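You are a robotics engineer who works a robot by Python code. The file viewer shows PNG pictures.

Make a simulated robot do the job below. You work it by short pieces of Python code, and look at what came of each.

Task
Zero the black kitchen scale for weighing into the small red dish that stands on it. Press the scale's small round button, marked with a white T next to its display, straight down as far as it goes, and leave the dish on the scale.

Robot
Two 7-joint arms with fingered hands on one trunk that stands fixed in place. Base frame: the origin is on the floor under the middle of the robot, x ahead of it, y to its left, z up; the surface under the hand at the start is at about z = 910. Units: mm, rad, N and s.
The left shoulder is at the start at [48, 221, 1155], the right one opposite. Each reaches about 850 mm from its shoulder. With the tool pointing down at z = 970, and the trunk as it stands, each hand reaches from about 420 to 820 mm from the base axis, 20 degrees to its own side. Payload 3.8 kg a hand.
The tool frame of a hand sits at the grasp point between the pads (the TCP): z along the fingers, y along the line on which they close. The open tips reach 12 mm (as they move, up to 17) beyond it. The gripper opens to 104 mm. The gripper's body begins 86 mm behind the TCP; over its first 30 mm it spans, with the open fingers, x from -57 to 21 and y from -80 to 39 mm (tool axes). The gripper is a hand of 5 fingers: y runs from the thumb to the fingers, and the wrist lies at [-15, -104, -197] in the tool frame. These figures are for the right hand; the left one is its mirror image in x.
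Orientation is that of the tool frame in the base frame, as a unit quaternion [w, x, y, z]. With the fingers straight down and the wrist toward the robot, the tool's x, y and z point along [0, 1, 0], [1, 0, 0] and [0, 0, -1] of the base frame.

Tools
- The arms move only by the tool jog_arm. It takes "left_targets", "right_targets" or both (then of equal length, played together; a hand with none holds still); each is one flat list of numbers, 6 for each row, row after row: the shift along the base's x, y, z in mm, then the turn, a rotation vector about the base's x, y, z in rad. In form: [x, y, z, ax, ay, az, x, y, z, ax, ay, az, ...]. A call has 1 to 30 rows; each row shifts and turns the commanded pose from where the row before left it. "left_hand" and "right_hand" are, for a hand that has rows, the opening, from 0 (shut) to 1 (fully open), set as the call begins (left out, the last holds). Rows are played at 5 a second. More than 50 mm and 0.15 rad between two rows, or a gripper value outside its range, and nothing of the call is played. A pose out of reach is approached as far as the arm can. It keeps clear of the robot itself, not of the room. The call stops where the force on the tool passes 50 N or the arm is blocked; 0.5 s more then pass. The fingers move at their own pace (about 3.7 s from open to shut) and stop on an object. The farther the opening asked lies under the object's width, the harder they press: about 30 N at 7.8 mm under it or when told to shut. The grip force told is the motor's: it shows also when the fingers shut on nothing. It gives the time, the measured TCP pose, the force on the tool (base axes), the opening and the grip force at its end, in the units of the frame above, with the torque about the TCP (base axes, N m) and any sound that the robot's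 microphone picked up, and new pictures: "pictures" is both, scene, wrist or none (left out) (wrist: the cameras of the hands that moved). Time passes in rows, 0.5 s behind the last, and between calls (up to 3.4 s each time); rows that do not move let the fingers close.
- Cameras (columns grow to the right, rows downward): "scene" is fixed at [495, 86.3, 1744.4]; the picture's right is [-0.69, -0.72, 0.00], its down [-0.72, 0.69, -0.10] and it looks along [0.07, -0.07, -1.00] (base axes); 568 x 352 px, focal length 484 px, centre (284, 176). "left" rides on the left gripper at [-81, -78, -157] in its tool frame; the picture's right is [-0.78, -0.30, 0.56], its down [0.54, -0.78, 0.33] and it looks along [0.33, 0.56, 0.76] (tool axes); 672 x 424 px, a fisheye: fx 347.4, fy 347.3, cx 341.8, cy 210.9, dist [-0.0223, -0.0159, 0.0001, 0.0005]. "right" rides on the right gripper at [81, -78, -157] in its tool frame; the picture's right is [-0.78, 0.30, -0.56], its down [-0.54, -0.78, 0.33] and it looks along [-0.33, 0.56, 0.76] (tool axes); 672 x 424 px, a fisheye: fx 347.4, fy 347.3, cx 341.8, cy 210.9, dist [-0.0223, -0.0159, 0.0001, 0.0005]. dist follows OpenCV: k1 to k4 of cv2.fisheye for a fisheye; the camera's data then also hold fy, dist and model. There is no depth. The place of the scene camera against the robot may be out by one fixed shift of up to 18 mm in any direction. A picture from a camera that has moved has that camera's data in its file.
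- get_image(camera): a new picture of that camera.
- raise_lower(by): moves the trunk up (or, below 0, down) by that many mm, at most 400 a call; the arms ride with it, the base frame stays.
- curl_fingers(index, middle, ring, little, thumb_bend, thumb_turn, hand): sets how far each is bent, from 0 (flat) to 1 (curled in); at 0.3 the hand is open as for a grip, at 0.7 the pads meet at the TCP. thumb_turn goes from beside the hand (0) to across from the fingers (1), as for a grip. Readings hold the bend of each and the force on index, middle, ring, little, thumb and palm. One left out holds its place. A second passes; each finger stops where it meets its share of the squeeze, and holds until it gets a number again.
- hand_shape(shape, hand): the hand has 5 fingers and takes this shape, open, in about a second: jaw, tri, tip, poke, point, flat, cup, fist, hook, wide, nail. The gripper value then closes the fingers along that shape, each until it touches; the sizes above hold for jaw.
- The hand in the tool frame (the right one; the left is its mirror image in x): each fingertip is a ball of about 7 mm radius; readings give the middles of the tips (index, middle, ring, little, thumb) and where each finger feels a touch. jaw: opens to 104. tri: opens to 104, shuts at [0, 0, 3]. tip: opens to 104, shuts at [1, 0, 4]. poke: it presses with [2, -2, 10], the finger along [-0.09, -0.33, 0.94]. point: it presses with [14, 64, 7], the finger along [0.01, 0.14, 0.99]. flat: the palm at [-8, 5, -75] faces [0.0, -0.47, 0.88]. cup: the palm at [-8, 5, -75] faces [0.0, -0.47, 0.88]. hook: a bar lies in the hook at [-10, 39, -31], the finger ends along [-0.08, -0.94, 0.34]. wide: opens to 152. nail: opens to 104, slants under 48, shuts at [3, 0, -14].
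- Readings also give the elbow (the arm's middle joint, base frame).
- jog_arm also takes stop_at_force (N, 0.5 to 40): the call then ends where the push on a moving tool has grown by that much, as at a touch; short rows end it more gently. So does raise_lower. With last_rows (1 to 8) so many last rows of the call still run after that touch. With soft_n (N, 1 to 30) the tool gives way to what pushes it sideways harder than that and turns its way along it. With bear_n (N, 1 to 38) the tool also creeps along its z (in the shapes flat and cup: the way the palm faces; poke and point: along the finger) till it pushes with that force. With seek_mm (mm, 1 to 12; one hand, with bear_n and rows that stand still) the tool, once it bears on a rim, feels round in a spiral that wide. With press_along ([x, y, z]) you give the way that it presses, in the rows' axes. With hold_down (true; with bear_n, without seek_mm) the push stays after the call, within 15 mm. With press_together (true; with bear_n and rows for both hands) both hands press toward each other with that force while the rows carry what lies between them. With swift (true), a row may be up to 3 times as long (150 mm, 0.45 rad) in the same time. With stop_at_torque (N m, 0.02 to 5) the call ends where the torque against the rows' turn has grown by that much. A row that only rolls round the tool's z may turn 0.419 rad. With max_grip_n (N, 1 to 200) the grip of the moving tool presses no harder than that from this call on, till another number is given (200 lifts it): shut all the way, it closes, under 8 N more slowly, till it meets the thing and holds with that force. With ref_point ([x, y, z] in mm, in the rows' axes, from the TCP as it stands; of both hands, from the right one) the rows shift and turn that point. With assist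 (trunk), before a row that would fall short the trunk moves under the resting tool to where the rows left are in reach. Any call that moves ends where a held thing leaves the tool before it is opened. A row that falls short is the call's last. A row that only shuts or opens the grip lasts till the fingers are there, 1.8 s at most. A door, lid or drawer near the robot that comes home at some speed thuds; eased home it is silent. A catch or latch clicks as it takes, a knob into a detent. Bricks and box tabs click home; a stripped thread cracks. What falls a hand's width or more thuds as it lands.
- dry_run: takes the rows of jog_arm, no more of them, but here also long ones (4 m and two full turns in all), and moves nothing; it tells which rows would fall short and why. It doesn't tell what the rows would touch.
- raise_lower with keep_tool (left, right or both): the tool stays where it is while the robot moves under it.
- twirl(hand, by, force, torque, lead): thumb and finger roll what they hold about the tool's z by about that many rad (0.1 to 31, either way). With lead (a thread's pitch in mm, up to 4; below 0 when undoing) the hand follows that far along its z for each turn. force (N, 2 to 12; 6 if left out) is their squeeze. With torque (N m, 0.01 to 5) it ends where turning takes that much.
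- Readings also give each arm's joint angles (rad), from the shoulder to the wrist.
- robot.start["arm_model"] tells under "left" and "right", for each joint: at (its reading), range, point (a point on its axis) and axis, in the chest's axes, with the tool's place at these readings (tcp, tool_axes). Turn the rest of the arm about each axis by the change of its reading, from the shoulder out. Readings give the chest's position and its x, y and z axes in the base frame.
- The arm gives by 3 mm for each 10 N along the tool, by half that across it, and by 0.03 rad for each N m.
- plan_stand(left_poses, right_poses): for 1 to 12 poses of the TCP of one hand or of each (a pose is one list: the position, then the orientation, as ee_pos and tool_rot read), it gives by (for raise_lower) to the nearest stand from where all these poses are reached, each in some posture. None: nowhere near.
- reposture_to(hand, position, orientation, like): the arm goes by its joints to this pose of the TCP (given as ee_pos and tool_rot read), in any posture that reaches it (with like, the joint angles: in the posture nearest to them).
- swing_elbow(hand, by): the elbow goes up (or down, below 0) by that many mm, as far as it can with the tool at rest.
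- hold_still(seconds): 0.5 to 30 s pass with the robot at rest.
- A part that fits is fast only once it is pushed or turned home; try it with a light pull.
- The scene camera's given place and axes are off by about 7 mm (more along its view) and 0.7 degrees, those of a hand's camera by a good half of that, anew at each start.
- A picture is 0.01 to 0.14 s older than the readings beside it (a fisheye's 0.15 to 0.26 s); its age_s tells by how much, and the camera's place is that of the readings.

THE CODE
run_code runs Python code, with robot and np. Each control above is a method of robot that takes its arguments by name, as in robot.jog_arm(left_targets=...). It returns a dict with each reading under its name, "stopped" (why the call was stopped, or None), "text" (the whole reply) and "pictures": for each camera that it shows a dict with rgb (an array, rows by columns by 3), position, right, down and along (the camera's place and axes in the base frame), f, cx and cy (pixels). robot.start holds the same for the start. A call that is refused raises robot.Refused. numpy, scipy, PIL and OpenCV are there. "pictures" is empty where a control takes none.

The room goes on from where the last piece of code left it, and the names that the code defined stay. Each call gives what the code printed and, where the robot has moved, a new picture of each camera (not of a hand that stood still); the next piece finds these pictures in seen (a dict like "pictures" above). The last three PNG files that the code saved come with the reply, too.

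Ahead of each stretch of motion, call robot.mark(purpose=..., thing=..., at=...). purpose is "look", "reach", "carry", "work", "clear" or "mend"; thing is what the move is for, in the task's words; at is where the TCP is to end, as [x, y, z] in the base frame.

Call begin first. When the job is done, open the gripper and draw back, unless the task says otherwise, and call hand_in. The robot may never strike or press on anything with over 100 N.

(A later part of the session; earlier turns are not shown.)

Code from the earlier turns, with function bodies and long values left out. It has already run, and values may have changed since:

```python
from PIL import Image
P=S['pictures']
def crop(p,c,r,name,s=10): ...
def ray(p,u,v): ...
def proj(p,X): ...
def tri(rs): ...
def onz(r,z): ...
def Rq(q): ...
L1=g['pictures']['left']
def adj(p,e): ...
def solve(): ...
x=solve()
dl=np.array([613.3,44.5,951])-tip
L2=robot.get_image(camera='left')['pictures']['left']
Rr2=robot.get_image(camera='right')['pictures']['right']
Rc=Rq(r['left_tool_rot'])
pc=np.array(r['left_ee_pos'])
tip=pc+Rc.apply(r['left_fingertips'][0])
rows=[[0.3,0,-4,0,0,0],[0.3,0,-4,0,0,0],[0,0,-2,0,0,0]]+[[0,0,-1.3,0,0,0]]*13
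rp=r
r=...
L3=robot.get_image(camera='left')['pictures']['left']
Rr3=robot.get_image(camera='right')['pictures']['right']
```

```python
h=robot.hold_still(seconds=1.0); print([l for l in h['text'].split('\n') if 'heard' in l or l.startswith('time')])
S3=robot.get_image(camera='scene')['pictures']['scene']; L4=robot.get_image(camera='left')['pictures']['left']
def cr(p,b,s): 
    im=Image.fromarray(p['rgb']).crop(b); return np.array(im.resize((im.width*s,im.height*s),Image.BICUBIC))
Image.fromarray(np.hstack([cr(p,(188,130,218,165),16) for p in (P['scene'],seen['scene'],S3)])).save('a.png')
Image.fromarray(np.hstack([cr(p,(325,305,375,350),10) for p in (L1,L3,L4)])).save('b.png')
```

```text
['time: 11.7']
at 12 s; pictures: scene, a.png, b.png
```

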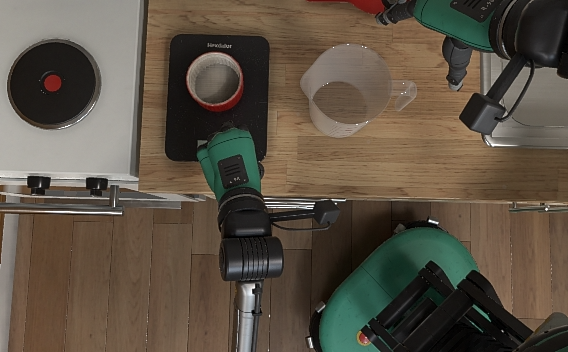

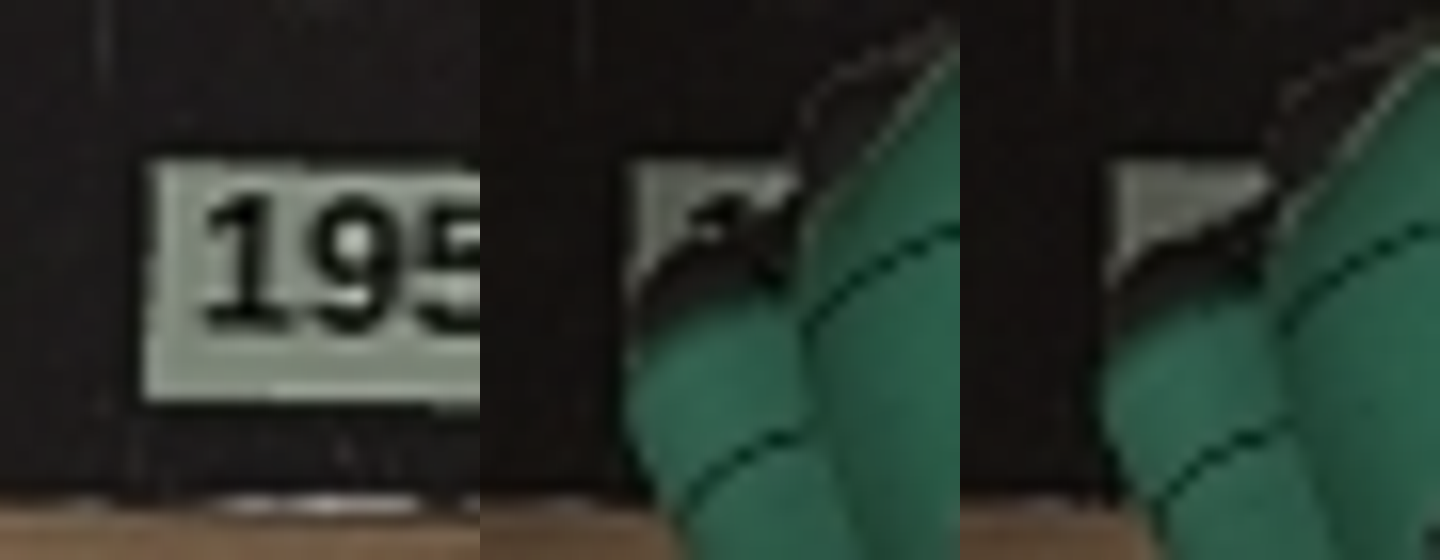

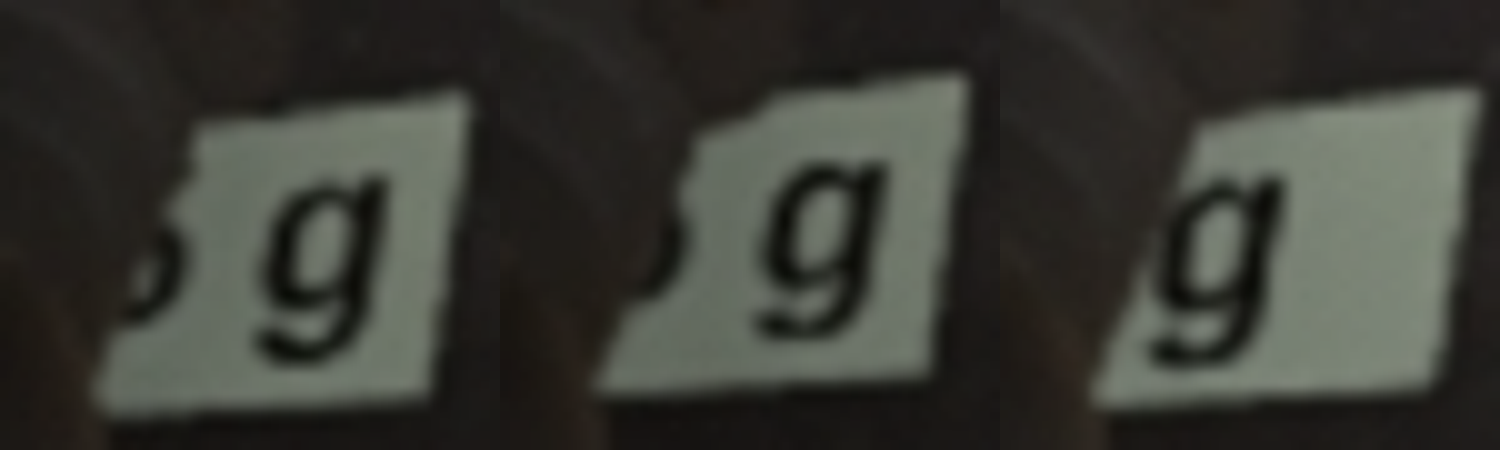

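```python
p0=np.array(h['left_ee_pos']); p1=p0+[-60,140,120]
robot.mark(purpose="clear",thing="the scale's T button",at=p1.round(1).tolist())
t=np.linspace(0,1,9); s=3*t**2-2*t**3; c=p0+[-15,30,80]
path=np.array([(1-u)**2*p0+2*u*(1-u)*c+u*u*p1 for u in s])
rows=np.hstack([np.diff(path,axis=0),np.zeros((8,3))])
r=robot.jog_arm(left_targets=rows.ravel().tolist(),left_hand=1)
print(r['left_ee_pos'],r['left_opening'],r['left_shape'],r['left_bend'],r['stopped'])
if r['left_opening']<20 and not r['stopped']:
    r=robot.hand_shape(shape='jaw',hand='left'); print(r['left_opening'],r['left_shape'])
S4=robot.get_image(camera='scene')['pictures']['scene']
Image.fromarray(np.hstack([cr(p,(150,20,290,175),5) for p in (P['scene'],S4)])).save('a.png')
```

```text
[552.6, 186.9, 1115.9] 0.1 poke [0.71, 0.93, 0.95, 0.96, 1.0, 1.0] None
96.2 jaw
at 15 s; pictures: scene, left, a.png
```

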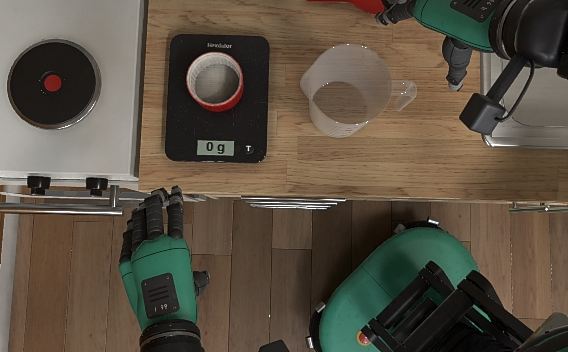

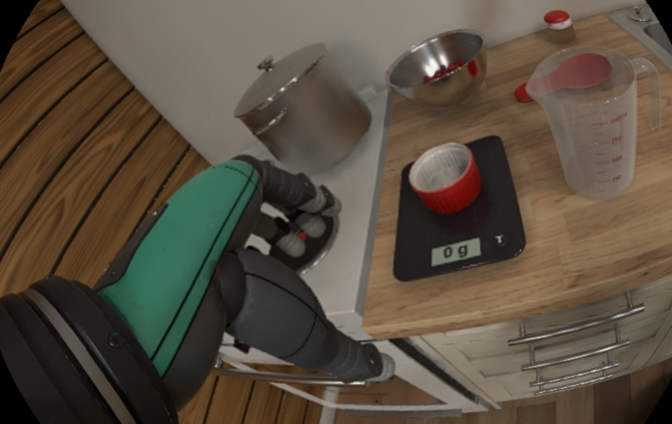

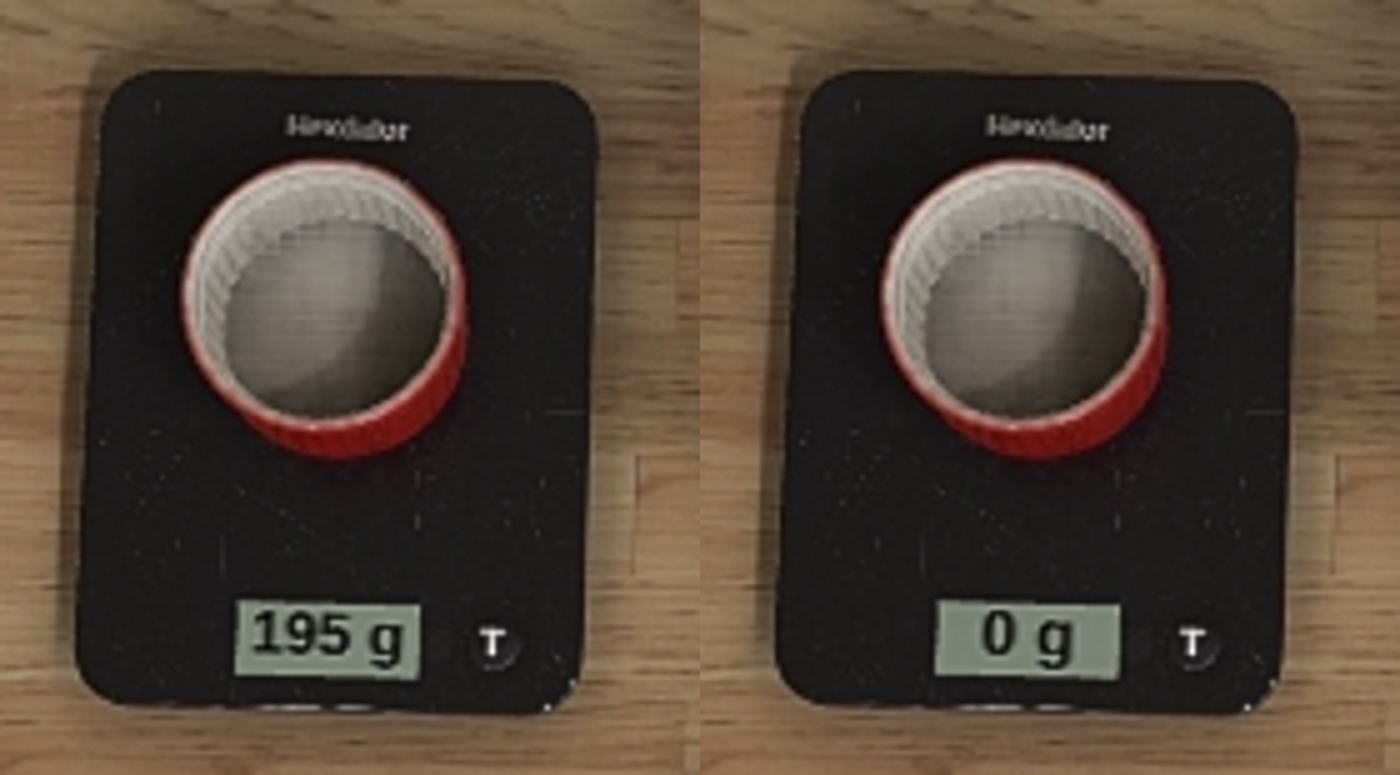

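Request:
hand_in()

```text
Handed in.
```

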